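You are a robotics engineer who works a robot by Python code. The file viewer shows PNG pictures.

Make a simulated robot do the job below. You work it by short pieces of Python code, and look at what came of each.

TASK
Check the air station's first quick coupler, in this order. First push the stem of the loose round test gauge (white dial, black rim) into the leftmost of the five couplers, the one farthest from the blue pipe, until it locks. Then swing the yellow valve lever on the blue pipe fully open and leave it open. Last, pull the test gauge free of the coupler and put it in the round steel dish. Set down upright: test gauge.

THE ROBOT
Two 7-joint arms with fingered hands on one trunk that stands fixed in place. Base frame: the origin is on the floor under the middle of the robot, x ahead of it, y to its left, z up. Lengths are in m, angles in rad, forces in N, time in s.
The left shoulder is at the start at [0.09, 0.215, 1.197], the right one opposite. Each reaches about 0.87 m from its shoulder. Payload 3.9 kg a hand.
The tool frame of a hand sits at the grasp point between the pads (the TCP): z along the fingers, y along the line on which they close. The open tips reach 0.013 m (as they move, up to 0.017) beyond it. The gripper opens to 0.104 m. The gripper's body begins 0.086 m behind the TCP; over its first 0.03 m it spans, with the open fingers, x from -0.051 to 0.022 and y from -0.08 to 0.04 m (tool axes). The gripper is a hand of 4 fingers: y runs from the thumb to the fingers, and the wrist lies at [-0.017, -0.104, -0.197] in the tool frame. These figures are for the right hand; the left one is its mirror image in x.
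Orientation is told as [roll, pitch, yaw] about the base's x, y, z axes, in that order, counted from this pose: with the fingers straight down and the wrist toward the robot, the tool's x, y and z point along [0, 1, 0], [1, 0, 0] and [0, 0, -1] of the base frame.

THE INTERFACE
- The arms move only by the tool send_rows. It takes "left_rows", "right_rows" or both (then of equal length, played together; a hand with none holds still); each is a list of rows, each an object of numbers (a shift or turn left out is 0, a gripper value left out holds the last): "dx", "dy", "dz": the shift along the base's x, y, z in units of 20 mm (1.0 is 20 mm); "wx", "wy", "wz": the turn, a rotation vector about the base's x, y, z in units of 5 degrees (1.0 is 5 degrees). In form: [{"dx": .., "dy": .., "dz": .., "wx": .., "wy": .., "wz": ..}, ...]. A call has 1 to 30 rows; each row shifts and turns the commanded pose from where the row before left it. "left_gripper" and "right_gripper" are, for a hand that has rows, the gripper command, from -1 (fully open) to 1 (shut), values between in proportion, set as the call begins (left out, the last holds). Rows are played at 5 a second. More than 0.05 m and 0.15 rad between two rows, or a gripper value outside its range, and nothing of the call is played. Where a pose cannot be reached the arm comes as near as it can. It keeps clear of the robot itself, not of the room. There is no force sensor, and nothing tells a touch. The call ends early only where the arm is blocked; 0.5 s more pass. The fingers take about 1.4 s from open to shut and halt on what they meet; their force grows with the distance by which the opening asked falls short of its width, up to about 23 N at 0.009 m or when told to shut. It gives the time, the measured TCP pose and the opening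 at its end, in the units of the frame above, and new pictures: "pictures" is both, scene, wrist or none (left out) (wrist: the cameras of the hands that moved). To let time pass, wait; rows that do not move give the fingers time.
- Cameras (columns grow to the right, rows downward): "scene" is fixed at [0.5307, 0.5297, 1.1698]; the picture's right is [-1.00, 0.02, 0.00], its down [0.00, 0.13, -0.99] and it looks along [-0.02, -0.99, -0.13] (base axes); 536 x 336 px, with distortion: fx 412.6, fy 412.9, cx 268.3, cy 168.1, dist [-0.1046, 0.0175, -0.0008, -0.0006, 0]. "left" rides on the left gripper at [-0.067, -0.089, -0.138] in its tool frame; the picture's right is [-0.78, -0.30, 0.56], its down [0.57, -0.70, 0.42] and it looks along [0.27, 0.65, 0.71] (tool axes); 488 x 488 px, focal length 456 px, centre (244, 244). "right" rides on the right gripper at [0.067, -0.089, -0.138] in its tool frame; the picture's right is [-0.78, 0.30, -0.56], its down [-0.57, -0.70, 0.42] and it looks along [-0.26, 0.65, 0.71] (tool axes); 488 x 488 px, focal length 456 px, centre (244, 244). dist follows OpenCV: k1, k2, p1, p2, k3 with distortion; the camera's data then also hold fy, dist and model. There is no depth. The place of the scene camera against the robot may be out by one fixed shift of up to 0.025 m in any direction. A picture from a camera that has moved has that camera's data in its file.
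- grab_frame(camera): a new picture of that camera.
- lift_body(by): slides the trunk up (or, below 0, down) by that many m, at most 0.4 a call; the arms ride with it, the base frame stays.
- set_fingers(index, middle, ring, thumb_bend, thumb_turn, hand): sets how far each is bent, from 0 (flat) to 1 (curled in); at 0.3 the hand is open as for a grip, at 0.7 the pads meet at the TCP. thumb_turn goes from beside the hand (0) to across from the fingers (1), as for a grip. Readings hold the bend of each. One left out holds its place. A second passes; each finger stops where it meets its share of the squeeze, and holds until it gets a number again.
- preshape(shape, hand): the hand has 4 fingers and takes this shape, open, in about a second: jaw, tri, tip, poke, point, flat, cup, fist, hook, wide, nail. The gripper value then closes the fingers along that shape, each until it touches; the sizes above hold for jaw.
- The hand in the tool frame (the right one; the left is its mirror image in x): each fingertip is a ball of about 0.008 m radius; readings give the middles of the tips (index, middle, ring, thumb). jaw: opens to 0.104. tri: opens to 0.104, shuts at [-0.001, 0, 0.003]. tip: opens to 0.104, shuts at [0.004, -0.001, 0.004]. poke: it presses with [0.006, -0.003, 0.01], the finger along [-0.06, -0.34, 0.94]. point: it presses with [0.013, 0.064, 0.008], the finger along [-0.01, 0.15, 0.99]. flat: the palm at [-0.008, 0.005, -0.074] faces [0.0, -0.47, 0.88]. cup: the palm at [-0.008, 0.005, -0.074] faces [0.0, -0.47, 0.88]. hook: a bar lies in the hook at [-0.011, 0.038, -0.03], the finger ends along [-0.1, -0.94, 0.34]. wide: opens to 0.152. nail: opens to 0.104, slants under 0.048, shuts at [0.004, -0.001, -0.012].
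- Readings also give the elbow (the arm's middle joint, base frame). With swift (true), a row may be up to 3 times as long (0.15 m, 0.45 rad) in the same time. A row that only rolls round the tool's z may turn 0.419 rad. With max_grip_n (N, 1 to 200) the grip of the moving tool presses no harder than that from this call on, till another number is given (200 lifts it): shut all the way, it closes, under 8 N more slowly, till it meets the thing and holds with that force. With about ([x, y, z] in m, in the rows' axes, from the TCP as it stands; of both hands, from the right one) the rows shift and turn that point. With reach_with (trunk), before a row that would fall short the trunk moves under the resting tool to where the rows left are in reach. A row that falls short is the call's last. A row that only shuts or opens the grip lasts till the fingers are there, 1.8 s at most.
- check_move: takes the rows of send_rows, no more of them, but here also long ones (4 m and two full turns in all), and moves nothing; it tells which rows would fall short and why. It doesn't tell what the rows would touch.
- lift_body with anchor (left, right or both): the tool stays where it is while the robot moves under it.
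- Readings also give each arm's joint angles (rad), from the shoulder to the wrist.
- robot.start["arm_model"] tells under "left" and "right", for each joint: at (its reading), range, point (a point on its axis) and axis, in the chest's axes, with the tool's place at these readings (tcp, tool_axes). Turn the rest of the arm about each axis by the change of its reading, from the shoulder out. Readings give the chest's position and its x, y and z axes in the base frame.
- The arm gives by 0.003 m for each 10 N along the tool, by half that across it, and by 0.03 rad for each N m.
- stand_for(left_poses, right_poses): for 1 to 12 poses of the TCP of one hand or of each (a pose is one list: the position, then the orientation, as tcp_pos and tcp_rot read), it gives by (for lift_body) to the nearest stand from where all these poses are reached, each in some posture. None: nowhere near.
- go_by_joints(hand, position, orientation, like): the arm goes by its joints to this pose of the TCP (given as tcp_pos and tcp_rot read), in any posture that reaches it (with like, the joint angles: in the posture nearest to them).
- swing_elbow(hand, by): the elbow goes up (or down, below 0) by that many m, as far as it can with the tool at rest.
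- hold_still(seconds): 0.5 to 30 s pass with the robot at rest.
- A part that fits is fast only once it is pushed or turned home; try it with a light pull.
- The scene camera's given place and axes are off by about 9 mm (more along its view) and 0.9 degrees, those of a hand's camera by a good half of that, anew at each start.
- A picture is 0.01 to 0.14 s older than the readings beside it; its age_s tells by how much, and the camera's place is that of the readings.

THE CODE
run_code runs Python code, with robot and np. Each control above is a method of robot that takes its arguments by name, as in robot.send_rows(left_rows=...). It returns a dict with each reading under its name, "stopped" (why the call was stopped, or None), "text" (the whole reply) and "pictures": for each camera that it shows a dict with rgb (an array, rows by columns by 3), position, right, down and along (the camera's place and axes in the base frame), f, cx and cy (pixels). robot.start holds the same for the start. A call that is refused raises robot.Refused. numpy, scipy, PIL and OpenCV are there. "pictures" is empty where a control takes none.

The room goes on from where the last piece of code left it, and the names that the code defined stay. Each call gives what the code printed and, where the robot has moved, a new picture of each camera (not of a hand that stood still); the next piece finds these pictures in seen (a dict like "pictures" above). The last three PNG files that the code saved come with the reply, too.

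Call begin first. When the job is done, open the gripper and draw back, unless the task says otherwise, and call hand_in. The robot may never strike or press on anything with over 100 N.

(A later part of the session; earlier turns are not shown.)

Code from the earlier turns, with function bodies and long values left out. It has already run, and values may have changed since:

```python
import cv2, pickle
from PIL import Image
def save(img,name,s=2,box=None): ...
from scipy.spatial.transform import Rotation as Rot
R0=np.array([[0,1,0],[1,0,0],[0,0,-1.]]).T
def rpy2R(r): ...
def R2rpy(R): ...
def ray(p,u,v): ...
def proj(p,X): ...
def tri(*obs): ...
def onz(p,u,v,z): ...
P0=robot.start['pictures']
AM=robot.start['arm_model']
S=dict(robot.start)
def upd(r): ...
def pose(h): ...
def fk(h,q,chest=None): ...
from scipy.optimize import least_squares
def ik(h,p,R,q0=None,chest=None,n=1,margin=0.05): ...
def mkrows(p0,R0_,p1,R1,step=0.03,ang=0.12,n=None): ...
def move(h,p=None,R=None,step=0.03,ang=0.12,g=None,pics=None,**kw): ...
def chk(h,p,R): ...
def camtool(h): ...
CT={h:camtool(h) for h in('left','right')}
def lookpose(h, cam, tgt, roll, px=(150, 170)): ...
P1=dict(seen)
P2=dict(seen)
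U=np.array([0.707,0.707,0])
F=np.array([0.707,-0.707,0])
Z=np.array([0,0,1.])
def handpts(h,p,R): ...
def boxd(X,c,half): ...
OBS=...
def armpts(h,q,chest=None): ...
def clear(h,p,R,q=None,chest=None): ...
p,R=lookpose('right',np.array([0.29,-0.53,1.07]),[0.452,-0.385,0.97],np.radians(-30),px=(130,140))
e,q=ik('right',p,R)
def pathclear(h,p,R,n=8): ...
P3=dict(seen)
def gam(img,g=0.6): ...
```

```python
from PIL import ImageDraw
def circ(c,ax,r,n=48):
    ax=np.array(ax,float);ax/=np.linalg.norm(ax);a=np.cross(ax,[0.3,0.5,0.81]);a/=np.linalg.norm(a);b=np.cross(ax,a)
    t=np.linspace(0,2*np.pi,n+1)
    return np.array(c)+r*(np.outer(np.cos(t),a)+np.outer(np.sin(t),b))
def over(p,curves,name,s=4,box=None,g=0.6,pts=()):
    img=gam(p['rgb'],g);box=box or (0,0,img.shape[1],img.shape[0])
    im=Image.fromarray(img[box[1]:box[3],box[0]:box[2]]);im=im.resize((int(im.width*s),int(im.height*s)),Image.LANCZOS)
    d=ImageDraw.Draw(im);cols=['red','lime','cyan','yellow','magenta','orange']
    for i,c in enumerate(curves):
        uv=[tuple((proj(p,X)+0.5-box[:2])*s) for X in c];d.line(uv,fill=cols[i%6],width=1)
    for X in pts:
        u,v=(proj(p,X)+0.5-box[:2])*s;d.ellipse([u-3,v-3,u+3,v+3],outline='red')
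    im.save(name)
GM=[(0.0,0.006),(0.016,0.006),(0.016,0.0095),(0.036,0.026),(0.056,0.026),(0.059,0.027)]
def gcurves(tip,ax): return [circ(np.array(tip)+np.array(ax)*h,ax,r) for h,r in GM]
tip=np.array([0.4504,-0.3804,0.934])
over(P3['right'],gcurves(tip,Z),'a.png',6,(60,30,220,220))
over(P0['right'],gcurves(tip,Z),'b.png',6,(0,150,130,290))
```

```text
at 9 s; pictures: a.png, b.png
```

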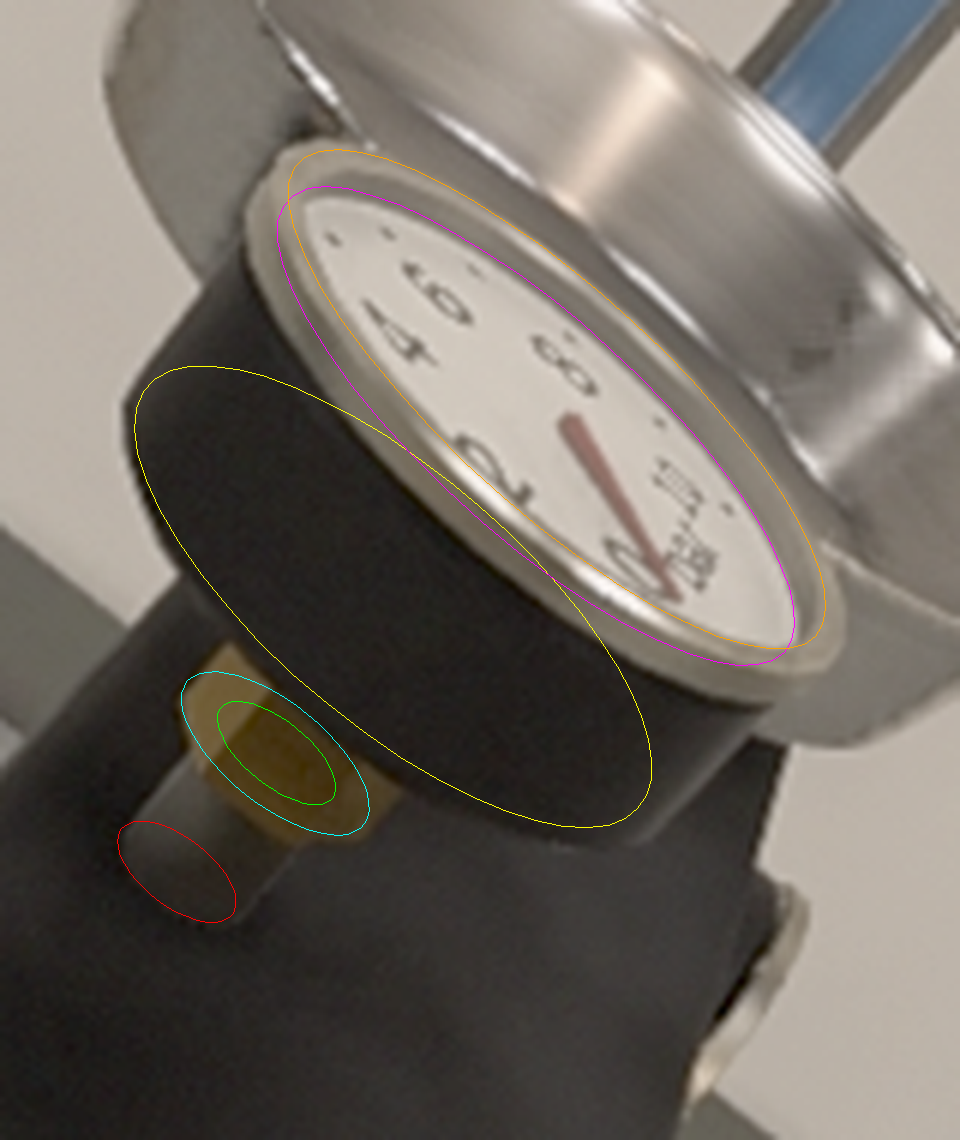

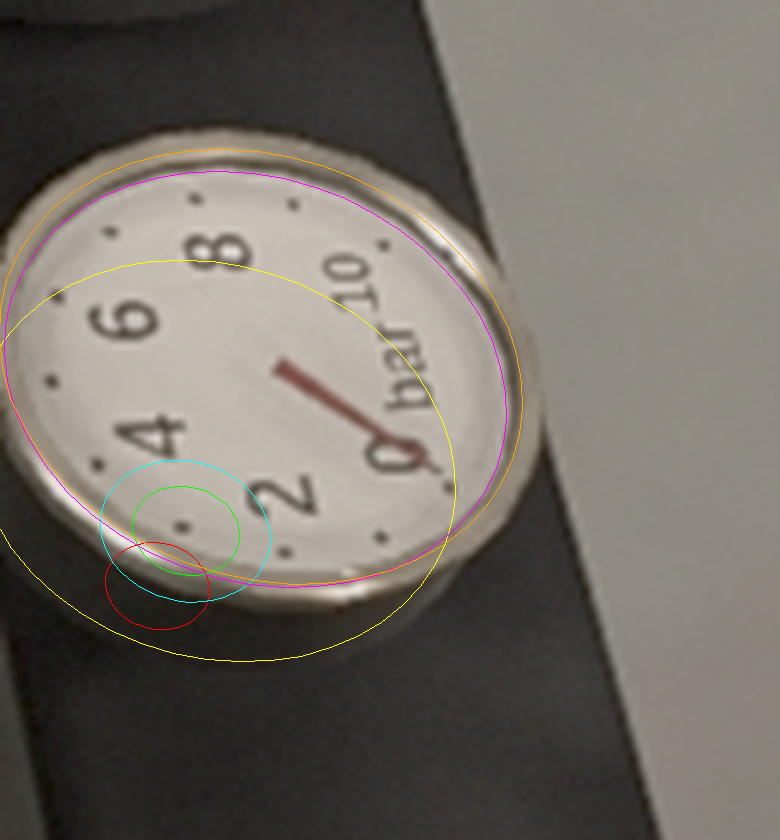

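```python
import time
def gripR(s,yv,th):
    # s: stem direction (world), yv: tool y (perp to s); stem in tool = (cos th,0,sin th)
    s=np.array(s,float);yv=np.array(yv,float);yv=yv-s*(s@yv);yv/=np.linalg.norm(yv)
    st=np.array([np.cos(th),0,np.sin(th)]);yt=np.array([0,1.,0])
    return np.array([s,yv,np.cross(s,yv)]).T@np.array([st,yt,np.cross(st,yt)])
def marg(h,q):
    rg=np.array(AM[h]['range']);return float(np.minimum(q-rg[:,0],rg[:,1]-q).min())
C0=np.array([0.275,-0.59,0.655])
t0=time.time()
for thd in (20,35,50):
  for phd in (-90,-60,-30,0,30,60):
    ph=np.radians(phd);R=gripR(-F,np.cos(ph)*U+np.sin(ph)*Z,np.radians(thd));p=C0+F*0.075
    row=[]
    for dz in (-0.2,-0.35,-0.5):
        ch=np.array([0.001,0,1.172+dz])
        e,q=ik('right',p,R,[-0.5,1.2,0.7,1.2,2,-1.2,-0.9],ch,n=3,margin=0.1)[0]
        row.append((round(e,2),np.round(q,1).tolist() if e<0.01 else None))
    print(thd,phd,row)
print(time.time()-t0)
```

```text
20 -90 [(0.0, [0.6, 0.4, 1.0, 1.1, 2.0, 1.9, 1.6]), (0.0, [1.6, 0.4, 2.3, 1.1, -2.8, -1.3, -1.3]), (0.0, [1.7, 0.4, 2.1, 1.1, -2.8, -1.5, -1.5])]
20 -60 [(0.0, [0.2, 1.3, -0.3, 1.3, 1.2, -1.9, -0.7]), (0.0, [-1.1, 2.3, 0.5, 1.3, 2.1, -1.6, -0.8]), (0.0, [-0.7, 2.3, 0.4, 1.1, 2.1, -1.9, -0.9])]
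20 -30 [(0.0, [-0.0, 1.3, 0.0, 1.2, 1.6, -1.7, -0.9]), (0.0, [-0.9, 2.0, 0.5, 1.2, 2.3, -1.6, -1.0]), (0.0, [-0.5, 2.2, 0.3, 0.9, 2.4, -1.9, -1.1])]
20 0 [(0.0, [0.0, 1.2, 0.3, 0.9, 1.8, -1.8, -1.3]), (0.0, [-0.2, 1.5, 0.4, 1.0, 2.1, -1.9, -1.1]), (0.05, None)]
20 30 [(0.11, None), (0.06, None), (0.13, None)]
20 60 [(0.35, None), (0.22, None), (0.17, None)]
35 -90 [(0.0, [0.8, 1.1, -1.3, 0.7, 1.4, -1.9, -0.5]), (0.0, [1.5, 0.6, 2.4, 0.8, -2.8, -1.6, -1.1]), (0.0, [1.6, 0.6, 2.1, 0.8, -2.8, -1.8, -1.3])]
35 -60 [(0.0, [0.5, 1.2, -0.6, 0.9, 1.4, -1.9, -0.7]), (0.0, [1.6, 1.5, -2.5, 0.7, -0.9, 1.8, 2.1]), (0.01, None)]
35 -30 [(0.0, [1.0, 1.4, -2.5, 0.5, -0.0, 1.6, 1.6]), (0.0, [1.5, 1.6, -2.5, 0.6, -0.4, 1.8, 1.7]), (0.13, None)]
35 0 [(0.07, None), (0.07, None), (0.23, None)]
35 30 [(0.27, None), (0.24, None), (0.31, None)]
35 60 [(0.51, None), (0.41, None), (0.34, None)]
50 -90 [(0.09, None), (0.0, [1.4, 0.9, 2.2, 0.5, 0.5, 1.9, 2.0]), (0.08, None)]
50 -60 [(0.06, None), (0.07, None), (0.19, None)]
50 -30 [(0.11, None), (0.13, None), (0.31, None)]
50 0 [(0.25, None), (0.25, None), (0.41, None)]
50 30 [(0.45, None), (0.42, None), (0.49, None)]
50 60 [(0.69, None), (0.59, None), (0.49, None)]
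27.029998302459717
at 9 s; pictures: none, as the robot has not moved
```

```python
for roll in np.radians([-60,-30,0,30]):
    p,R=lookpose('right',np.array([0.42,-0.45,1.25]),[0.25,-0.93,1.0],roll,px=(150,130))
    e,q=ik('right',p,R)
    print(round(np.degrees(roll)),p,np.degrees(R2rpy(R)).round(),round(e,3),q,clear('right',p,R,q))
```

```text
-60 [ 0.3914 -0.6239  1.249 ] [-109.   51.  -62.] 0.0 [-0.6342  2.3314  0.4053  1.6121  1.1836 -1.9571 -0.3737] {}
-30 [ 0.3511 -0.6122  1.2539] [-86.  30. -60.] 0.0 [-0.2859  2.3744  0.0887  1.7101  1.3358 -1.9571  0.1322] {}
0 [ 0.3167 -0.5924  1.2393] [-66.  11. -66.] 0.46 [-1.1019  1.7539  1.2491  1.9046  0.8047 -1.9571  0.3974] {}
30 [ 0.2974 -0.5699  1.2091] [-45.  -6. -79.] 0.48 [-1.1019  1.5357  1.3167  2.1515  0.8677 -1.9571  0.9538] {}
at 9 s; pictures: none, as the robot has not moved
```

```python
move('right',[0.41,-0.54,1.12])
p,R=lookpose('right',np.array([0.44,-0.47,1.25]),[0.25,-0.93,1.0],np.radians(-40),px=(150,130))
print(chk('right',p,R))
move('right',p,R)
P4=robot.grab_frame(camera='right')['pictures']
print(chk('left',np.array([0.40,0.22,1.25]),R0))
```

```text
right at [ 0.4069 -0.54    1.1208] [-0.096 -0.365  0.745] err [-3.1  0.   0.8] 0.26 w 0.1036 q [-0.475, 1.232, 1.056, 1.744, 2.105, -1.447, -0.826]
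every row is in reach
right fingertips at the last pose, as now bent (base frame): [[0.396, -0.671, 1.206], [0.404, -0.685, 1.223], [0.417, -0.695, 1.241], [0.359, -0.596, 1.291]]
right at [ 0.3836 -0.6355  1.2519] [-1.654  0.699 -1.087] err [ 3.   0.4 -0.6] 0.23 w 0.1036 q [-0.778, 2.302, 0.578, 1.471, 1.162, -2.019, -0.161]
every row is in reach
left fingertips at the last pose, as now bent (base frame): [[0.458, 0.208, 1.248], [0.459, 0.231, 1.247], [0.459, 0.255, 1.251], [0.339, 0.22, 1.25]]
at 15 s; pictures: scene, right
```

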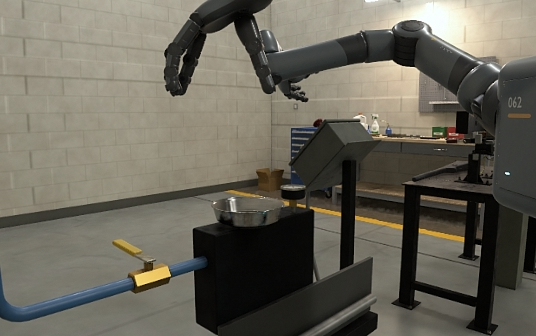

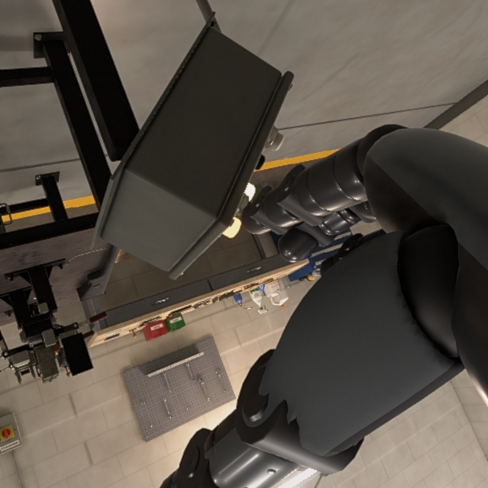

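```python
P4=dict(seen);r=P4['right'];s=P4['scene']
print('low front',tri((r,292,73),(s,289.5,164)))
print('top near',tri((r,228,226),(s,324,120)))
print('bottom',tri((r,212,22),(s,307,188)))
print('back near',tri((r,127,160),(s,346,144)))
print('top far',tri((r,172,277),(s,360,120)))
```

```text
low front (array([ 0.4212, -1.0105,  0.9803]), [0.0004, 0.0004])
top near (array([ 0.3114, -0.8873,  1.1481]), [0.0015, 0.0015])
bottom (array([ 0.3612, -0.9604,  0.8974]), [0.0012, 0.0012])
back near (array([ 0.2512, -0.8364,  1.0647]), [0.0071, 0.0071])
top far (array([ 0.1474, -1.0579,  1.1432]), [0.0023, 0.0023])
at 15 s; pictures: none, as the robot has not moved
```

```python
def W(u,f,z): return u*U+f*F+z*Z
def uf(X): return np.array([X@U,X@F,X[2]])
OBS['box']=(W(-0.54,0.89,1.02),[0.135,0.14,0.135])
OBS['block']=(np.array([0.527,-0.325,0.85]),[0.16,0.036,0.085]);OBS['gauge']=(np.array([0.4504,-0.3804,0.964]),[0.03,0.03,0.03])
OBS['plate']=(W(-0.02,0.566,0.66),[0.25,0.006,0.103]);OBS['coup']=(W(-0.09,0.595,0.655),[0.16,0.025,0.03])
move('left',[0.40,0.22,1.25],R0)
ch=np.array([0.001,0,1.172-0.3])
for thd,phd,df in [(25,-30,0.10),(35,-50,0.10),(35,-50,0.08),(30,-50,0.12)]:
    ph=np.radians(phd);R=gripR(-F,np.cos(ph)*U+np.sin(ph)*Z,np.radians(thd));p=C0+F*df+Z*0.02
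    e,q=ik('right',p,R,[-0.5,1.8,0.5,1.2,2,-1.6,-0.9],ch)
    print(thd,phd,round(e,3),q,clear('right',p,R,q,ch),np.degrees(R2rpy(R)))
```

```text
left at [0.3979 0.2179 1.2494] [0.001 0.001 0.001] err [-2.1 -2.1 -0.6] 0.1 w 0.1034 q [1.623, 1.871, -0.817, 2.096, -1.295, 1.569, -2.416]
25 -30 0.0 [ 0.3344  1.4726 -0.127   1.0086  1.6867 -1.9571 -0.9208] {'plate': 0.052, 'coup': 0.068} [25.     30.0037 45.    ]
35 -50 0.0 [ 0.8982  1.4708 -1.0236  0.8256  1.7699 -1.9571 -0.7953] {'plate': 0.07, 'coup': 0.068} [35.     50.0043 45.    ]
35 -50 0.0 [ 0.6787  1.5587 -0.7885  1.0345  1.7862 -1.9571 -0.6928] {'plate': 0.068, 'coup': 0.048} [35.     50.0043 45.    ]
30 -50 0.0 [ 0.8842  1.4042 -0.8978  0.756   1.6045 -1.9571 -0.8801] {'plate': 0.06} [30.     50.0043 45.    ]
at 18 s; pictures: scene, left
```

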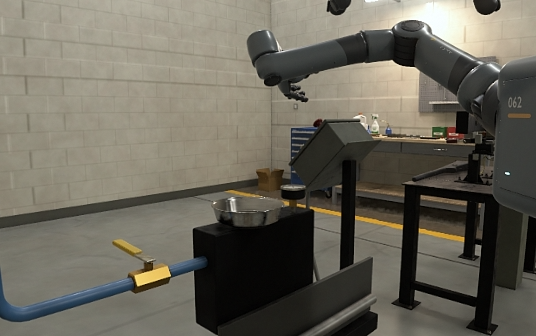

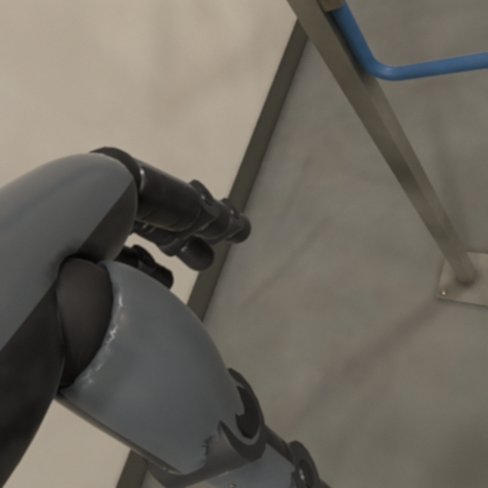

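```python
R=rpy2R(np.radians([25,35,45]));p=C0+F*0.10;p[2]=1.0
pathclear('right',p,R);print(chk('right',p,R))
```

```text
0.12 0.0 {}
0.25 0.0 {}
0.38 0.0 {}
0.5 0.0 {}
0.62 0.0 {}
0.75 0.0 {}
0.88 0.0 {}
1.0 0.069 {}
right hand would fall short: row 11 (row 11: joint 1 at its end (1 is at the shoulder); short by 0.016 m and 0.087 rad; another posture of the arm reaches the last pose; with reach_with the robot looks for a place from which the rows are in reach)
right fingertips at the last pose, as now bent (base frame): [[0.371, -0.618, 0.969], [0.381, -0.636, 0.96], [0.395, -0.656, 0.955], [0.308, -0.696, 1.035]]
at 18 s; pictures: scene
```

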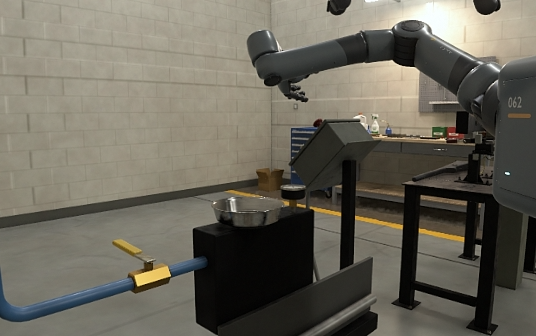

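```python
def bestq(h,p,R,ch=None,q0=None,n=1):
    rg=np.array(AM[h]['range']);mid=rg.mean(1);hf=(rg[:,1]-rg[:,0])/2
    qs=np.array(S[h+'_joint angles'] if q0 is None else q0,float)
    def f(q):
        a,b,_=fk(h,q,ch);m=hf-np.abs(q-mid)
        return np.r_[(a-p)*50,Rot.from_matrix(b@R.T).as_rotvec()*10,0.1*np.exp(-m/0.3)]
    s=least_squares(f,np.clip(qs,rg[:,0]+.01,rg[:,1]-.01),bounds=(rg[:,0],rg[:,1]),max_nfev=80)
    return float(np.linalg.norm(s.fun[:6])/10),s.x
for thd in (15,25):
  for phd in (-60,-45,-30,-15):
    ph=np.radians(phd);R=gripR(-F,np.cos(ph)*U+np.sin(ph)*Z,np.radians(thd));p=C0+F*0.075
    for dz in (-0.1,-0.2,-0.3):
        ch=np.array([0.001,0,1.172+dz])
        e,q=bestq('right',p,R,ch,[-0.3,1.5,0.3,1.2,2,-1.6,-0.9])
        print(thd,phd,dz,round(e,3),round(marg('right',q),2),q.round(2),uf(fk('right',q,ch)[2][3]).round(2))
```

```text
15 -60 -0.1 0.0 0.62 [ 0.53  1.37 -1.09  1.2   1.49 -1.39 -0.63] [-0.22  0.47  1.02]
15 -60 -0.2 0.0 0.58 [ 0.85  1.64 -1.4   1.43  1.68 -1.43 -0.61] [-0.24  0.47  1.  ]
15 -60 -0.3 0.0 0.44 [ 1.39  1.79 -1.81  1.53  1.75 -1.57 -0.65] [-0.25  0.45  0.96]
15 -45 -0.1 0.0 0.69 [ 0.29  1.42 -0.76  1.22  1.62 -1.32 -0.81] [-0.26  0.45  1.02]
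15 -45 -0.2 0.0 0.6 [ 0.27  1.67 -0.69  1.41  1.78 -1.41 -0.78] [-0.28  0.44  0.99]
15 -45 -0.3 0.0 0.5 [ 0.63  1.88 -0.98  1.49  1.93 -1.51 -0.8 ] [-0.28  0.43  0.95]
15 -30 -0.1 0.0 0.76 [ 0.18  1.46 -0.63  1.16  1.88 -1.25 -1.06] [-0.27  0.44  1.03]
15 -30 -0.2 0.0 0.66 [ 0.    1.68 -0.39  1.33  2.   -1.35 -1.  ] [-0.29  0.43  0.99]
15 -30 -0.3 0.0 0.54 [-0.42  1.86  0.1   1.35  2.15 -1.47 -0.99] [-0.29  0.42  0.95]
15 -15 -0.1 0.0 0.68 [ 0.07  1.39 -0.39  1.01  2.04 -1.33 -1.31] [-0.28  0.43  1.01]
15 -15 -0.2 0.0 0.6 [-0.18  1.58 -0.1   1.2   2.14 -1.41 -1.2 ] [-0.31  0.42  0.97]
15 -15 -0.3 0.0 0.46 [-0.5   1.7   0.34  1.24  2.21 -1.55 -1.12] [-0.31  0.41  0.91]
25 -60 -0.1 0.0 0.54 [ 0.67  1.25 -1.23  0.9   1.66 -1.47 -0.7 ] [-0.19  0.48  1.  ]
25 -60 -0.2 0.0 0.45 [ 0.84  1.53 -1.36  1.2   1.77 -1.56 -0.63] [-0.22  0.48  0.98]
25 -60 -0.3 0.0 0.37 [ 1.46  1.67 -1.93  1.32  1.91 -1.63 -0.65] [-0.22  0.47  0.95]
25 -45 -0.1 0.0 0.58 [ 0.53  1.32 -1.    0.93  1.78 -1.43 -0.88] [-0.22  0.47  1.01]
25 -45 -0.2 0.0 0.49 [ 0.59  1.59 -1.02  1.19  1.9  -1.52 -0.8 ] [-0.25  0.46  0.98]
25 -45 -0.3 0.0 0.42 [ 1.38  1.76 -1.81  1.28  2.07 -1.58 -0.82] [-0.24  0.46  0.95]
25 -30 -0.1 0.0 0.56 [ 0.43  1.32 -0.8   0.83  1.94 -1.45 -1.11] [-0.23  0.47  1.01]
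25 -30 -0.2 0.0 0.49 [ 0.39  1.59 -0.76  1.1   2.07 -1.52 -1.01] [-0.26  0.46  0.97]
25 -30 -0.3 0.0 0.42 [ 1.08  1.81 -1.48  1.19  2.26 -1.58 -1.01] [-0.26  0.45  0.95]
25 -15 -0.1 0.0 0.43 [ 0.46  1.22 -0.67  0.53  2.03 -1.58 -1.4 ] [-0.21  0.47  0.99]
25 -15 -0.2 0.0 0.44 [ 0.31  1.56 -0.65  0.93  2.26 -1.57 -1.23] [-0.27  0.45  0.96]
25 -15 -0.3 0.0 0.34 [ 0.34  1.76 -0.64  1.03  2.38 -1.67 -1.16] [-0.28  0.44  0.92]
at 18 s; pictures: none, as the robot has not moved
```

```python
R=rpy2R(np.radians([25,45,45]));p=C0+F*0.10;p[2]=0.88
pathclear('right',p,R);t=chk('right',p,R);print(t)
if t.startswith('every'):
    move('right',p,R)
```

```text
0.12 0.0 {}
0.25 0.0 {}
0.38 0.0 {}
0.5 0.0 {}
0.62 0.0 {}
0.75 0.0 {}
0.88 0.095 {}
1.0 0.23 {}
right hand would fall short: row 9, 10 (row 9: joint 1, 2 at its end (1 is at the shoulder); short by 0.037 m and 0.14 rad; another posture of the arm reaches the last pose; with reach_with the robot looks for a place from which the rows are in reach)
right fingertips at the last pose, as now bent (base frame): [[0.367, -0.622, 0.841], [0.376, -0.642, 0.833], [0.39, -0.662, 0.828], [0.313, -0.691, 0.923]]
at 18 s; pictures: scene
```

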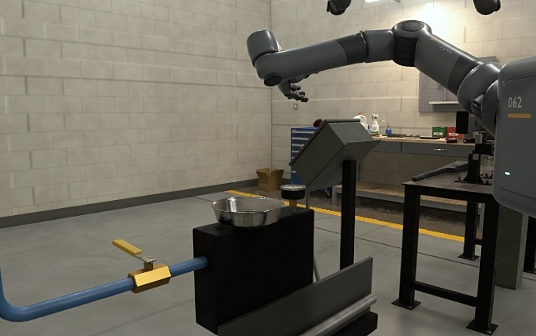

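```python
def chkpath(h,wps,step=0.05,ang=0.15):
    p0,Ra=pose(h);rows=[]
    for p,R in wps:
        rows+=mkrows(p0,Ra,np.array(p),R,step,ang);p0,Ra=np.array(p),R
    assert len(rows)<=30,len(rows)
    return robot.check_move(**{h+'_rows':rows})['text'].split('\n')[0]
for wp,rp in [([0.36,-0.58,0.95],[0,30,0]),([0.36,-0.58,0.9],[0,20,30]),([0.33,-0.56,0.9],[0,0,30]),([0.36,-0.62,0.85],[0,20,20])]:
    print(wp,rp,chkpath('right',[(wp,rpy2R(np.radians(rp))),(p,R)]))
```

```text
[0.36, -0.58, 0.95] [0, 30, 0] every row is in reach
[0.36, -0.58, 0.9] [0, 20, 30] every row is in reach
[0.33, -0.56, 0.9] [0, 0, 30] every row is in reach
[0.36, -0.62, 0.85] [0, 20, 20] every row is in reach
at 18 s; pictures: scene
```

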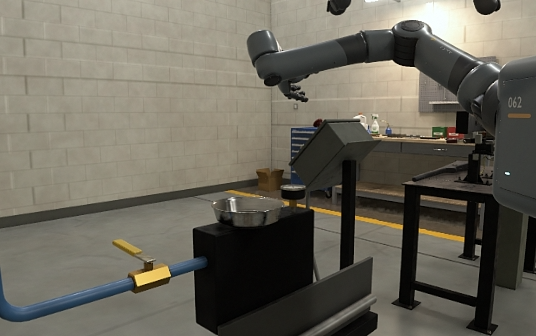

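```python
move('right',[0.35,-0.60,0.92],rpy2R(np.radians([0,20,20])))
P5=robot.grab_frame(camera='right')['pictures']
move('right',p,R)
print(S['right_elbow'],S['chest position'])
```

```text
right at [ 0.3481 -0.5978  0.9214] [-0.006  0.352  0.342] err [-1.9  2.2  1.4] 0.46 w 0.1036 q [-0.565, 1.244, 0.641, 1.822, 1.485, -1.442, -0.447]
right at [ 0.3462 -0.6624  0.8805] [0.442 0.788 0.784] err [ 0.5 -1.7  0.5] 0.41 w 0.1036 q [0.391, 1.314, -0.33, 0.995, 1.422, -1.85, -0.852]
[0.1672, -0.4906, 1.1103] [0.0013, 0.0004, 1.1708]
at 22 s; pictures: scene, right
```

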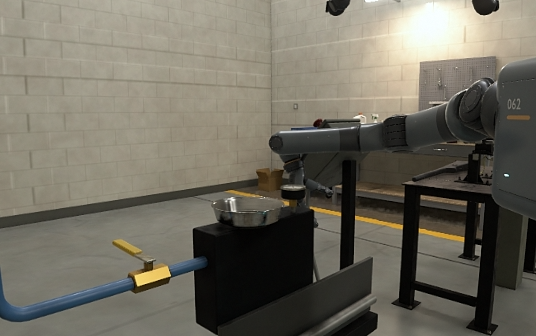

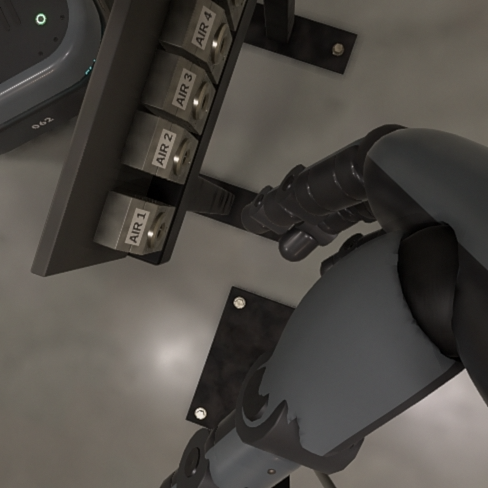

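```python
P6=dict(seen)
upd(robot.lift_body(by=-0.10));P7=robot.grab_frame(camera='right')['pictures']
upd(robot.lift_body(by=-0.09));P8=robot.grab_frame(camera='right')['pictures']
print(pose('right')[0],S['chest position'])
save(gam(P7['right']['rgb']),'a.png',2)
save(gam(P8['right']['rgb']),'b.png',2)
```

```text
[ 0.3458 -0.6638  0.691 ] [-0.0002, -0.0003, 0.9833]
at 26 s; pictures: scene, right, left, a.png, b.png
```

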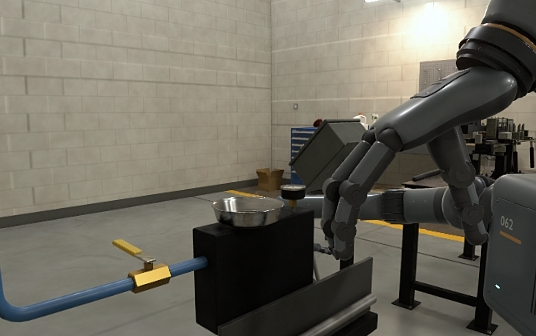

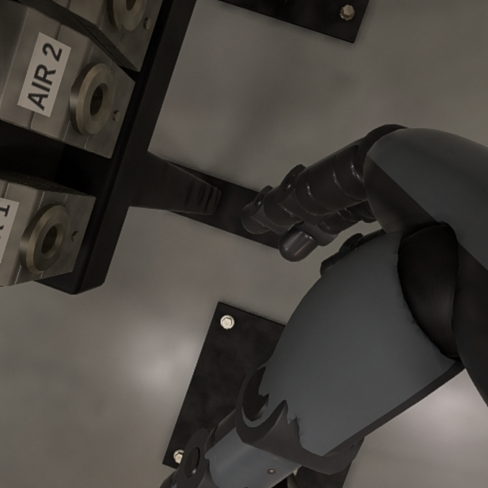

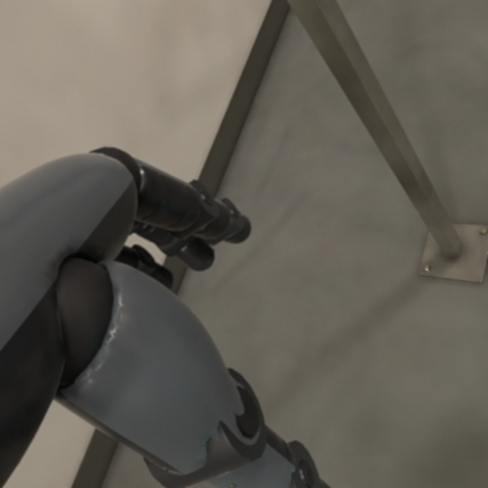

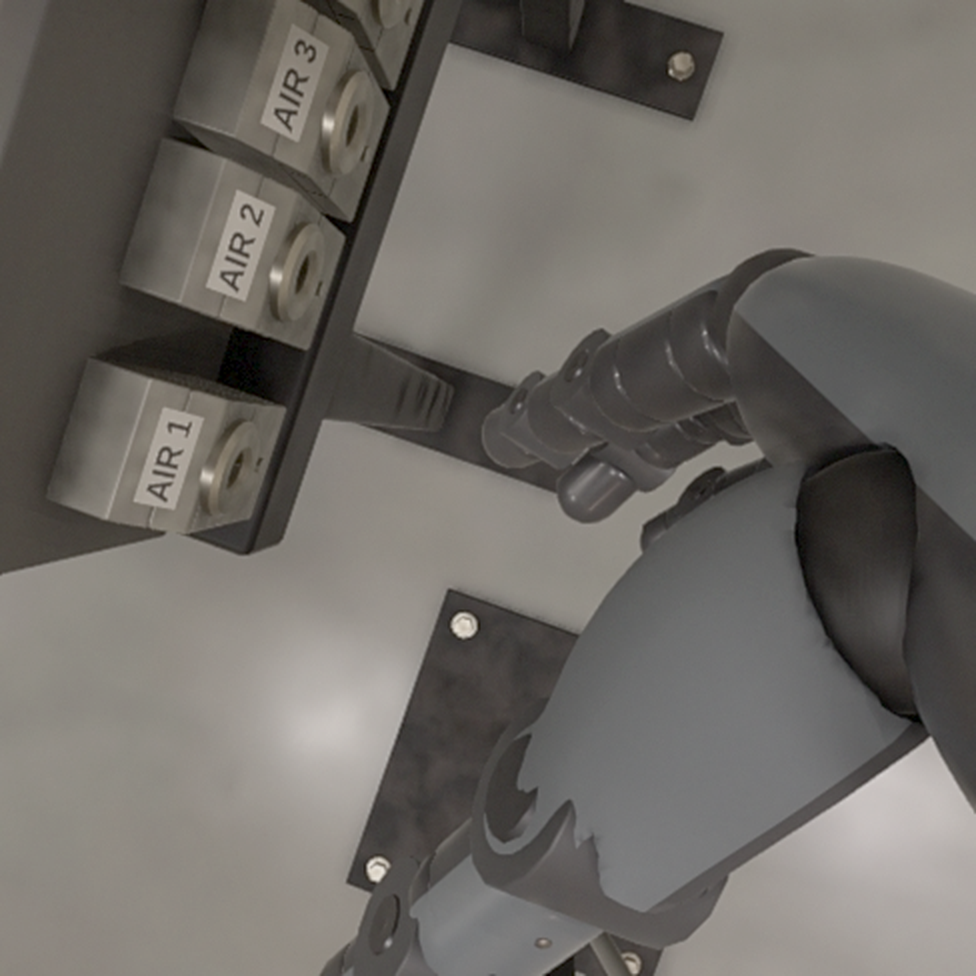

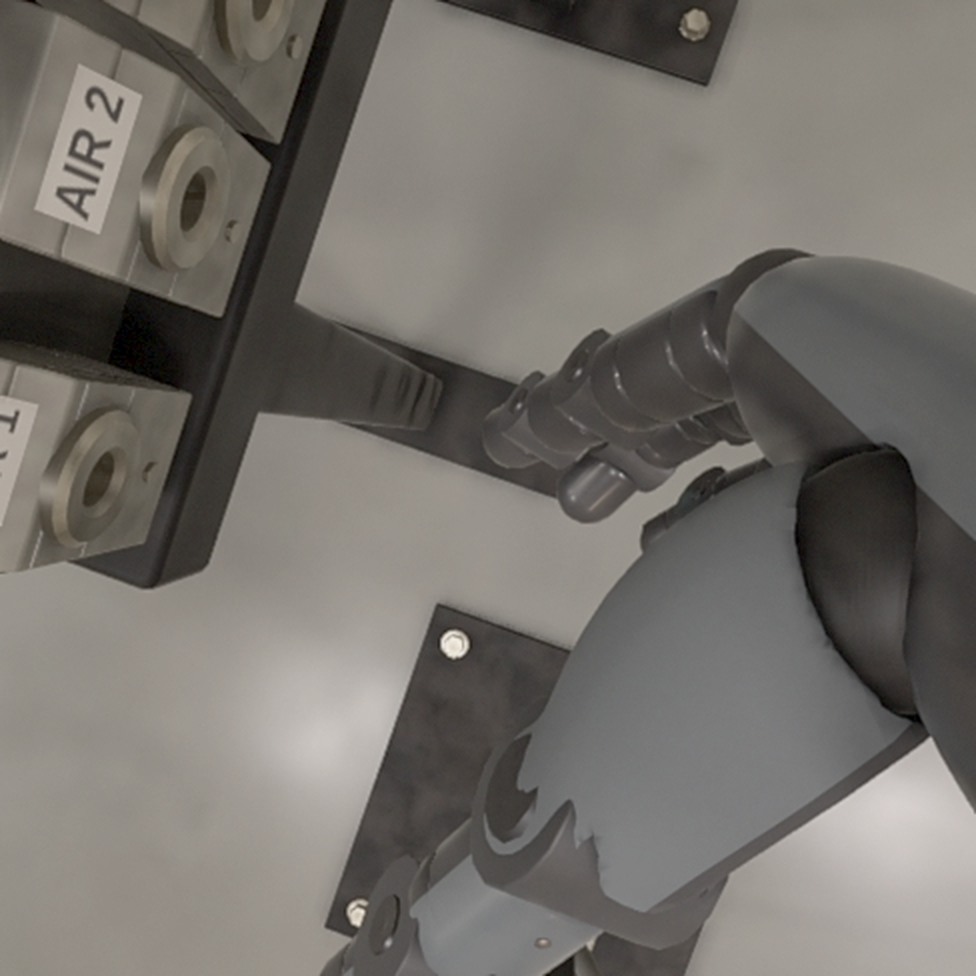

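```python
V={'P0':P0['right'],'P1':P1['right'],'P2':P2['right'],'P3':P3['right'],'P5':P5['right'],'P6':P6['right'],'P7':P7['right'],'P8':P8['right']}
H1,e=tri((V['P8'],50,238),(V['P7'],119,234),(V['P6'],160,232));print(H1,uf(H1),e)
H2,e=tri((V['P8'],98,101),(V['P7'],152,136));print(H2,uf(H2),e)
cands=[]
for rp,dp in [([35,45,45],(-0.02,0.085,0.0)),([30,70,45],(-0.02,0.09,0.02)),([25,15,45],(-0.0,0.08,0.02)),([10,30,45],(-0.0,0.10,0.02)),([15,55,45],(0.02,0.11,0.03)),([20,90,45],(-0.02,0.10,0.03))]:
    R=rpy2R(np.radians(rp));p=H1+W(*dp)
    e,q=bestq('right',p,R)
    cam=p+R@CT['right'][0];C=R@CT['right'][1];c=C.T@(H1-cam)
    print(rp,round(e,3),round(marg('right',q),2),clear('right',p,R,q),(244+456*c[:2]/c[2]).round(),c[2].round(3),chkpath('right',[(p,R)]))
    cands.append((p,R))
```

```text
[ 0.2724 -0.5896  0.6496] [-0.2242  0.6094  0.6496] [0.0009, 0.0004, 0.0012]
[ 0.3216 -0.5388  0.6441] [-0.1536  0.6083  0.6441] [0.0001, 0.0001]
[35, 45, 45] 0.0 0.38 {'coup': 0.053} [ 64. 231.] 0.188 every row is in reach
[30, 70, 45] 0.0 0.42 {'block': 0.079, 'coup': 0.056} [ 68. 201.] 0.192 every row is in reach
[25, 15, 45] 0.0 0.41 {'coup': 0.045, 'box': 0.076} [ 71. 278.] 0.196 every row is in reach
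[10, 30, 45] 0.0 0.67 {'coup': 0.065} [ 20. 209.] 0.179 every row is in reach
[15, 55, 45] 0.0 0.49 {'coup': 0.075} [  8. 231.] 0.199 every row is in reach
[20, 90, 45] 0.0 0.39 {'block': 0.035, 'coup': 0.065} [ 50. 144.] 0.177 every row is in reach
at 26 s; pictures: scene
```

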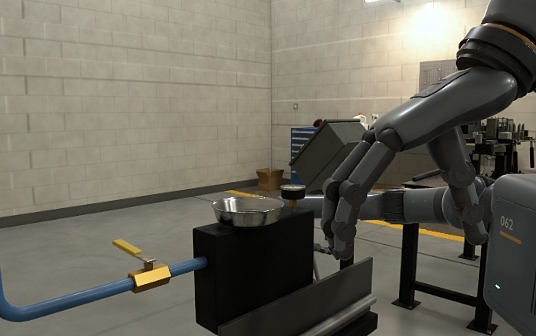

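```python
def snap(h='right'):
    robot.hold_still(seconds=0.5)
    return robot.grab_frame(camera=h)['pictures'][h]
for i,(rp,dp) in enumerate([([35,45,45],(-0.0,0.07,0.0)),([28,72,45],(-0.025,0.07,0.01)),([15,45,45],(0.0,0.07,0.03)),([25,15,45],(0.02,0.07,0.025))]):
    move('right',H1+W(*dp),rpy2R(np.radians(rp)),step=0.02,ang=0.08)
    V['c%d'%i]=snap()
save(gam(np.vstack([np.hstack([V['c0']['rgb'],V['c1']['rgb']]),np.hstack([V['c2']['rgb'],V['c3']['rgb']])])),'a.png',1.5)
```

```text
right at [ 0.3224 -0.6364  0.6481] [0.619 0.79  0.789] err [ 0.5  2.6 -1.5] 0.44 w 0.1036 q [0.37, 1.229, -0.347, 0.902, 1.452, -1.868, -0.787]
right at [ 0.3064 -0.658   0.6603] [0.476 1.254 0.78 ] err [ 2.2 -1.3  0.7] 0.47 w 0.1036 q [0.365, 1.25, -0.543, 1.087, 1.173, -1.901, -0.593]
right at [ 0.3206 -0.6389  0.6788] [0.261 0.786 0.786] err [-1.3  0.1 -0.8] 0.08 w 0.1036 q [-0.084, 1.511, -0.119, 1.461, 1.566, -1.606, -0.745]
right at [ 0.335  -0.625   0.6756] [0.438 0.263 0.784] err [-1.  -0.1  1. ] 0.16 w 0.1036 q [0.009, 1.36, 0.044, 1.093, 1.864, -1.73, -1.033]
at 34 s; pictures: scene, right, a.png
```

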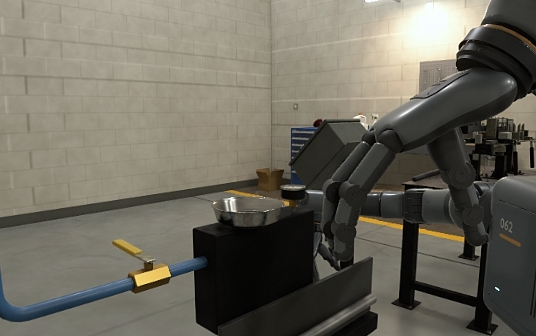

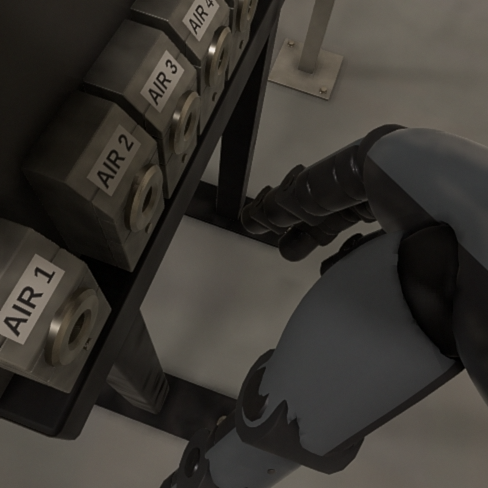

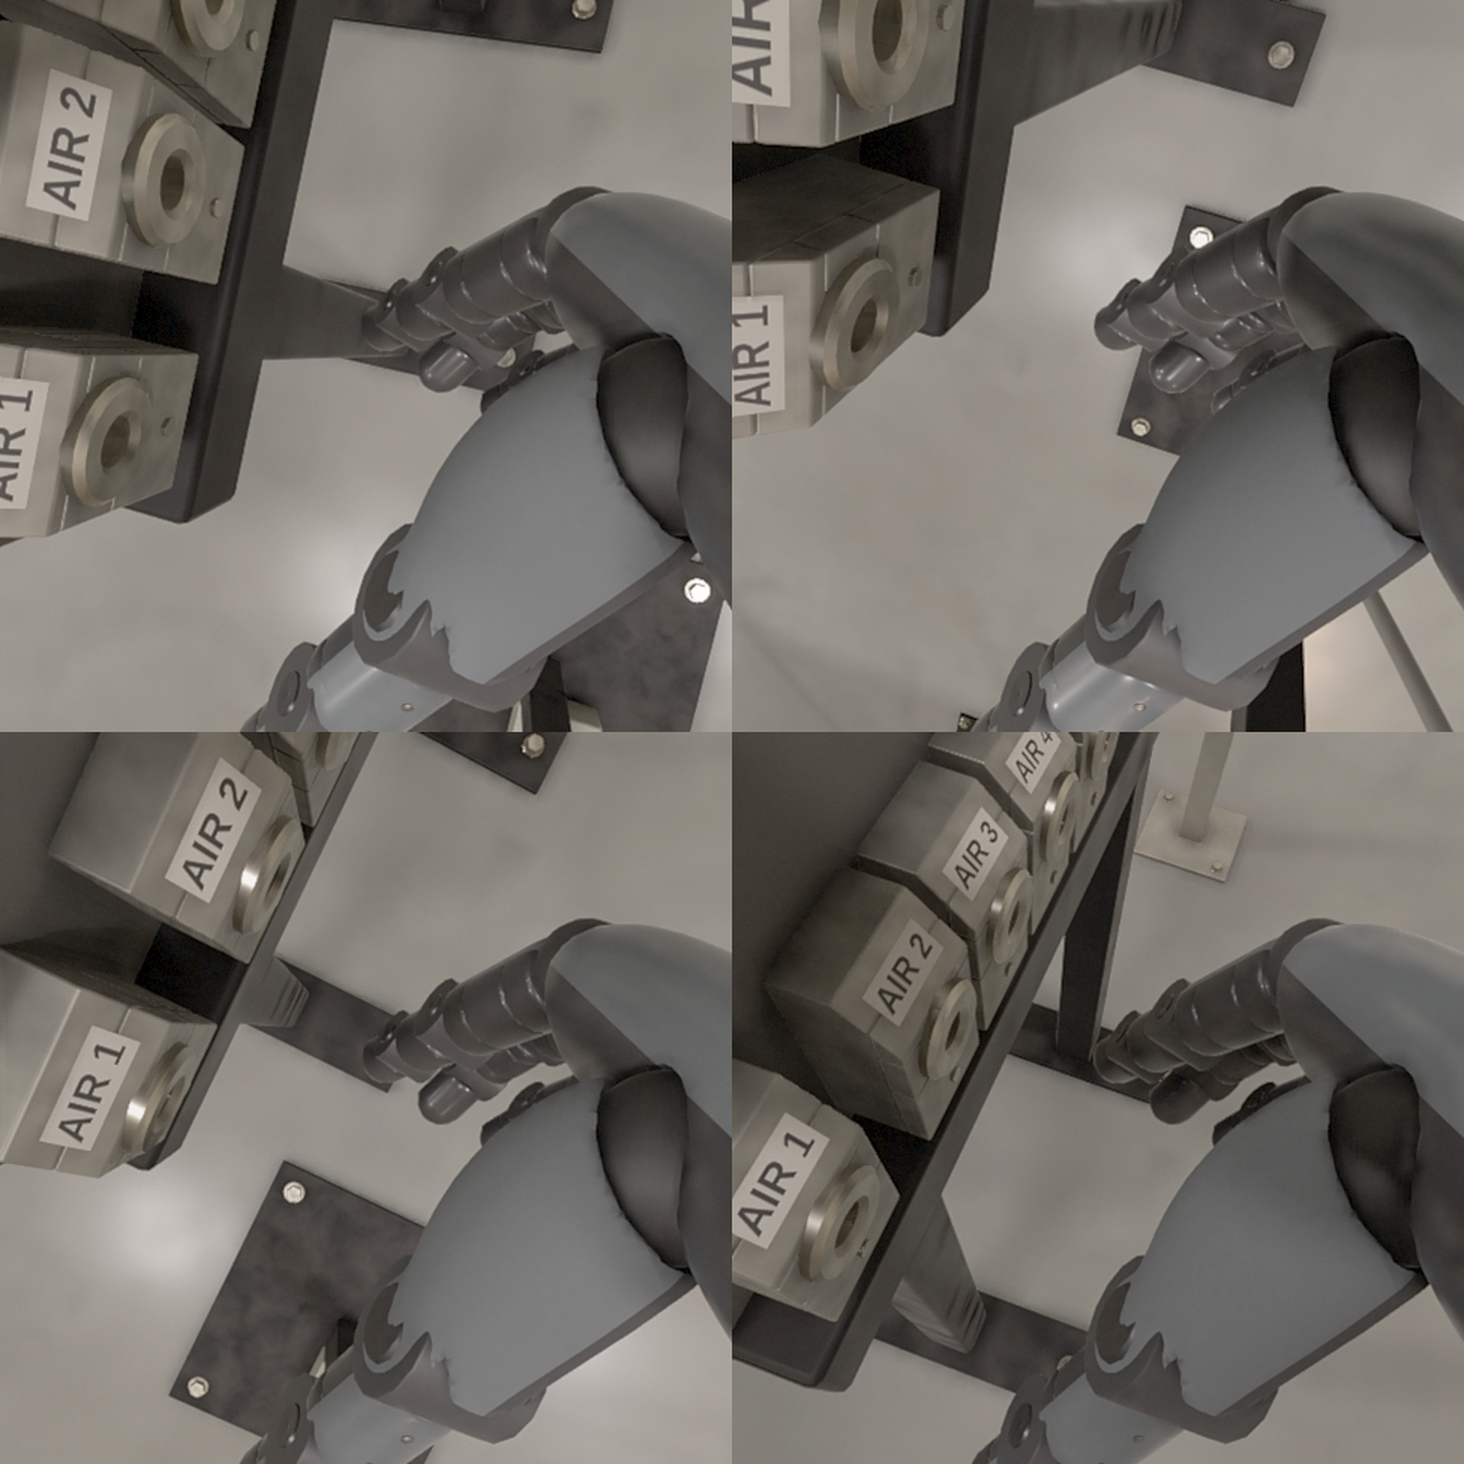

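```python
raw={
'c0':(1.5,0,0,{'2TR':(52,69),'2BR':(112,85),'2BL':(89,221),'2TL':(26,205),'1BR':(47,381),'1BL':(24,508),'B1':(697,590)}),
'c1':(1.5,732,0,{'2BL':(790,105),'1BR':(783,295),'1BL':(784,409),'B1':(1200,237),'B2':(1140,427),'B4':(1280,54)}),
'c2':(1.5,0,732,{'2TR':(217,759),'2BR':(261,790),'2BL':(209,903),'2TL':(165,875),'1TR':(91,1026),'1BR':(139,1042),'1BL':(92,1151),'1TL':(41,1137),'B1':(293,1192),'B2':(198,1387),'B3':(533,746)}),
'c3':(1.5,732,732,{'1TR':(783,1114),'1BR':(829,1141),'1BL':(768,1248),'2TR':(912,916),'2BR':(940,953),'2BL':(896,1028),'2TL':(863,995),'3TR':(981,809),'3BR':(1005,841),'3BL':(972,909),'3TL':(942,879)}),
'P7':(2,0,0,{'1TR':(163,407),'1BR':(203,417),'1BL':(177,510),'1TL':(134,503),'2TR':(238,190),'2BR':(275,206),'2BL':(245,301),'2TL':(206,287),'3TR':(293,25),'3BR':(329,46),'3BL':(298,142),'3TL':(260,123),'B1':(464,625),'B2':(377,869),'B3':(681,66)}),
'P8':(2,0,0,{'2TR':(79,64),'2BR':(142,95),'2BL':(99,234),'2TL':(35,208),'1BR':(38,404),'B1':(454,644),'B2':(358,912),'B3':(694,24)}),
'P6':(1,-.5,-.5,{'B1':(239,302),'B2':(201,413),'B3':(338,49)}),
'P2':(1,-.5,-.5,{'B1':(258,236),'B4':(231,162),'B3':(159,12)}),
'P1':(1,-.5,-.5,{'B1':(122,364)}),
}
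OB=[]
for k,(s,ox,oy,d) in raw.items():
    g=cv2.cvtColor(V[k]['rgb'],cv2.COLOR_RGB2GRAY)
    for n,(x,y) in d.items():
        uv=np.array([(x-ox)/s-0.5,(y-oy)/s-0.5],np.float32)
        if n[0]!='B':
            r=cv2.cornerSubPix(g,uv.reshape(1,1,2).copy(),(3,3),(-1,-1),(3,30,0.01))[0,0]
            if np.linalg.norm(r-uv)<1.5:uv=(r+uv)/2
        OB.append((k,n,uv.astype(float)))
def corr(p,x):
    C=np.array([p['right'],p['down'],p['along']]).T
    Uu,_,Vt=np.linalg.svd(C);C=Uu@Vt
    q=dict(p);q['position']=p['position']+C@x[:3];C2=C@Rot.from_rotvec(x[3:6]).as_matrix()
    q['right'],q['down'],q['along']=C2.T
    return q
def bundle(OB,V):
    names=sorted({n for _,n,_ in OB});views=sorted({k for k,_,_ in OB})
    X0=[tri(*[(V[k],*uv) for k,n2,uv in OB if n2==n])[0] for n in names]
    def f(x):
        X=x[6:6+3*len(names)].reshape(-1,3);E=x[6+3*len(names):].reshape(-1,6)
        cams={k:corr(V[k],x[:6]+E[i]) for i,k in enumerate(views)}
        r=[(proj(cams[k],X[names.index(n)])-uv)/0.5 for k,n,uv in OB]
        return np.r_[np.concatenate(r),x[:3]/0.004,x[3:6]/0.008,(E/[.0004,.0004,.0004,.0015,.0015,.0015]).ravel()]
    s=least_squares(f,np.r_[np.zeros(6),np.ravel(X0),np.zeros(6*len(views))],x_scale=0.001,loss='soft_l1',f_scale=2)
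    cov=np.linalg.inv(s.jac.T@s.jac)
    print('x',s.x[:6],'sd',np.sqrt(np.diag(cov))[:6],'rms px',np.sqrt(np.mean(s.fun[:2*len(OB)]**2))*0.5)
    E=s.x[6+3*len(names):].reshape(-1,6)
    return s.x[:6],dict(zip(names,s.x[6:6+3*len(names)].reshape(-1,3))),dict(zip(views,E))
XR,LM,EV=bundle(OB,V)
for n in LM:print(n,LM[n],uf(LM[n]))
for k in EV:print(k,EV[k]*1000)
```

```text
x [ 0.0064  0.0012 -0.0009 -0.0162 -0.0081  0.0075] sd [0.0022 0.0015 0.0013 0.0043 0.0025 0.0036] rms px 14.722200672800158
1BL [ 0.2611 -0.6007  0.6784] [-0.2401  0.6092  0.6784]
1BR [ 0.282  -0.5792  0.6772] [-0.2101  0.6089  0.6772]
1TL [ 0.2518 -0.5933  0.6812] [-0.2414  0.5975  0.6812]
1TR [ 0.2752 -0.5724  0.6856] [-0.2101  0.5992  0.6856]
2BL [ 0.3087 -0.5517  0.6721] [-0.1718  0.6083  0.6721]
2BR [ 0.3304 -0.5302  0.6716] [-0.1412  0.6084  0.6716]
2TL [ 0.3031 -0.5455  0.683 ] [-0.1713  0.6     0.683 ]
2TR [ 0.3243 -0.5244  0.6821] [-0.1415  0.6     0.6821]
3BL [ 0.3454 -0.5141  0.6653] [-0.1193  0.6076  0.6653]
3BR [ 0.3666 -0.4928  0.6669] [-0.0893  0.6076  0.6669]
3TL [ 0.3389 -0.5074  0.6751] [-0.1192  0.5983  0.6751]
3TR [ 0.3606 -0.488   0.6791] [-0.0901  0.6     0.6791]
B1 [ 0.195  -0.769   0.0198] [-0.4058  0.6815  0.0198]
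B2 [ 0.0017 -0.9603  0.0369] [-0.6777  0.6801  0.0369]
B3 [ 0.6396 -0.355  -0.0013] [ 0.2013  0.7032 -0.0013]
B4 [ 0.3568 -0.6358  0.0433] [-0.1972  0.7017  0.0433]
P1 [  -0.1196    0.126    -0.0964 -171.5034   -5.203     0.1011]
P2 [ 0.1809 -0.1546 -0.002   4.8785 13.6512  0.6125]
P6 [ 0.0315 -0.1103  0.0239  2.4572  0.5474  0.5296]
P7 [ 0.5705 -1.8722  0.0326 -0.5214  1.1097 -0.2094]
P8 [-0.7904 -0.0202 -0.4637 -0.8148  0.2904 -0.1825]
c0 [ 0.3426  0.7636  0.1854  2.9534 -7.3979 -0.1214]
c1 [ 0.1136  0.1842  0.268  -2.6734 -0.1103  0.2718]
c2 [-0.3334  0.5142 -0.1963 -1.2103  0.0866 -1.551 ]
c3 [-0.0617 -0.2747  0.1952  0.4626  0.3535  0.6494]
at 34 s; pictures: none, as the robot has not moved
```

```python
for k,n,uv in OB:
    r=proj(corr(V[k],XR),LM[n])-uv
    if np.linalg.norm(r)>2.5:print(k,n,r.round(1),uf(onz(V[k],*uv,0.015)) if n[0]=='B' else '')
```

```text
c0 2TR [-3.5 -0.1] 
c0 2BR [-2.2  3.5] 
c0 2BL [-2.8  0.5] 
c0 2TL [-3.5 -0.5] 
c0 1BR [-2.   1.8] 
c0 1BL [-2.9  1.3] 
c0 B1 [-165.6  -43.3] [-0.3879  0.9552  0.015 ]
c1 2BL [1.  2.5] 
c2 2BR [-2.3  1.8] 
c2 2BL [-2.1  1.9] 
c2 2TL [-0.9  3.5] 
c2 1TR [-1.4  2.2] 
c2 1TL [-1.4  2.4] 
c3 2BR [ 1.9 -3.7] 
P7 1TR [ 1.3 -2.7] 
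P7 1BR [ 1.6 -2.7] 
P7 1BL [ 1.2 -2.9] 
P7 1TL [ 2.1 -3. ] 
P7 2TR [ 1.2 -2.8] 
P7 2BR [ 1.2 -3. ] 
P7 2BL [ 1.3 -2.9] 
P7 2TL [ 1.8 -3.4] 
P7 3TR [ 1.2 -2.8] 
P7 3BR [ 0.7 -2.8] 
P7 3BL [ 2.4 -2.5] 
P7 3TL [ 2.4 -2.6] 
P2 B1 [ 6.7 -2.8] [-0.3877  0.6742  0.015 ]
P2 B4 [ 6.4 -2.5] [-0.1795  0.694   0.015 ]
P2 B3 [ 6.7 -2.4] [0.217  0.6925 0.015 ]
P1 B1 [-11.   89.7] [-0.3834  0.9548  0.015 ]
at 34 s; pictures: none, as the robot has not moved
```

```python
OB=[(k,'B5' if (k,n) in (('c0','B1'),('P1','B1')) else n,uv) for k,n,uv in OB]
XR,LM,EV=bundle(OB,V)
for n in LM:print(n,LM[n],uf(LM[n]))
for k in EV:print(k,EV[k]*1000)
```

```text
x [ 0.0016  0.0015 -0.0014  0.0024  0.002   0.0009] sd [0.0017 0.0014 0.0012 0.0022 0.0021 0.0033] rms px 0.6039145115731364
1BL [ 0.2592 -0.597   0.6767] [-0.2388  0.6054  0.6767]
1BR [ 0.2802 -0.5753  0.6763] [-0.2086  0.6049  0.6763]
1TL [ 0.2502 -0.5897  0.68  ] [-0.2401  0.5938  0.68  ]
1TR [ 0.2732 -0.5686  0.6847] [-0.2089  0.5952  0.6847]
2BL [ 0.307  -0.5476  0.672 ] [-0.17    0.6042  0.672 ]
2BR [ 0.3286 -0.5255  0.6715] [-0.1392  0.6038  0.6715]
2TL [ 0.3011 -0.5414  0.6828] [-0.1698  0.5956  0.6828]
2TR [ 0.3223 -0.5201  0.6825] [-0.1398  0.5956  0.6825]
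3BL [ 0.3438 -0.5095  0.6664] [-0.1171  0.6033  0.6664]
3BR [ 0.3649 -0.4881  0.6687] [-0.0871  0.6031  0.6687]
3TL [ 0.3371 -0.503   0.6762] [-0.1173  0.5939  0.6762]
3TR [ 0.3587 -0.4835  0.681 ] [-0.0883  0.5954  0.681 ]
B1 [ 0.2011 -0.7589 -0.0084] [-0.3944  0.6787 -0.0084]
B2 [ 0.0075 -0.9539  0.013 ] [-0.6691  0.6797  0.013 ]
B3 [ 0.6495 -0.3379  0.003 ] [0.2203 0.6981 0.003 ]
B4 [ 0.3672 -0.6212  0.0461] [-0.1796  0.6988  0.0461]
B5 [ 0.404  -0.9563  0.0033] [-0.3905  0.9617  0.0033]
P1 [ 0.0005  0.0065 -0.0016 -0.1371  0.0008 -0.0367]
P2 [ 0.0403  0.0253 -0.0074 -0.401   0.6561  0.3215]
P6 [-0.084  -0.0152 -0.0097  0.3116 -1.3025  0.4395]
P7 [ 0.2715 -0.176   0.0206 -0.2096 -0.0786 -0.6487]
P8 [-0.4477  0.1156 -0.1776  0.2644 -0.3389 -0.2338]
c0 [-0.2618  0.1096 -0.1671 -0.1169 -0.6172 -0.7601]
c1 [ 0.5078 -0.2131  0.1925 -0.0054  0.6513  0.691 ]
c2 [ 0.0136  0.2474 -0.1793  0.0681  0.71    0.5244]
c3 [-0.0018 -0.0836  0.3354  0.3107  0.3168 -0.2745]
at 34 s; pictures: none, as the robot has not moved
```

```python
VC={k:corr(V[k],XR+EV.get(k,0)) for k in V}
H1,e=tri((VC['P8'],50,238),(VC['c0'],80,293),(VC['c1'],91,218),(VC['c3'],82,326));print(uf(H1),e)
def tile(ims,name,cols=2):
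    w=max(i.width for i in ims);h=max(i.height for i in ims);rows=(len(ims)+cols-1)//cols
    o=Image.new('RGB',(w*cols,h*rows))
    for i,im in enumerate(ims):o.paste(im,((i%cols)*w,(i//cols)*h))
    o.save(name)
def crop(p,X,curves,hw=45,s=8,g=0.6,pts=()):
    u,v=proj(p,X).round().astype(int);u=int(np.clip(u,hw,488-hw));v=int(np.clip(v,hw,488-hw))
    over(p,curves,'/tmp/t.png',s,(u-hw,v-hw,u+hw,v+hw),g,pts);print('box',u-hw,v-hw)
    return Image.open('/tmp/t.png').copy()
tile([crop(VC[k],H1,[],50,7) for k in('P8','c0','c1','c3')],'a.png')
```

```text
[-0.2225  0.6147  0.6572] [0.0009, 0.0002, 0.0003, 0.0004]
box 2 189
box 29 243
box 40 168
box 31 275
at 34 s; pictures: t.png, a.png
```

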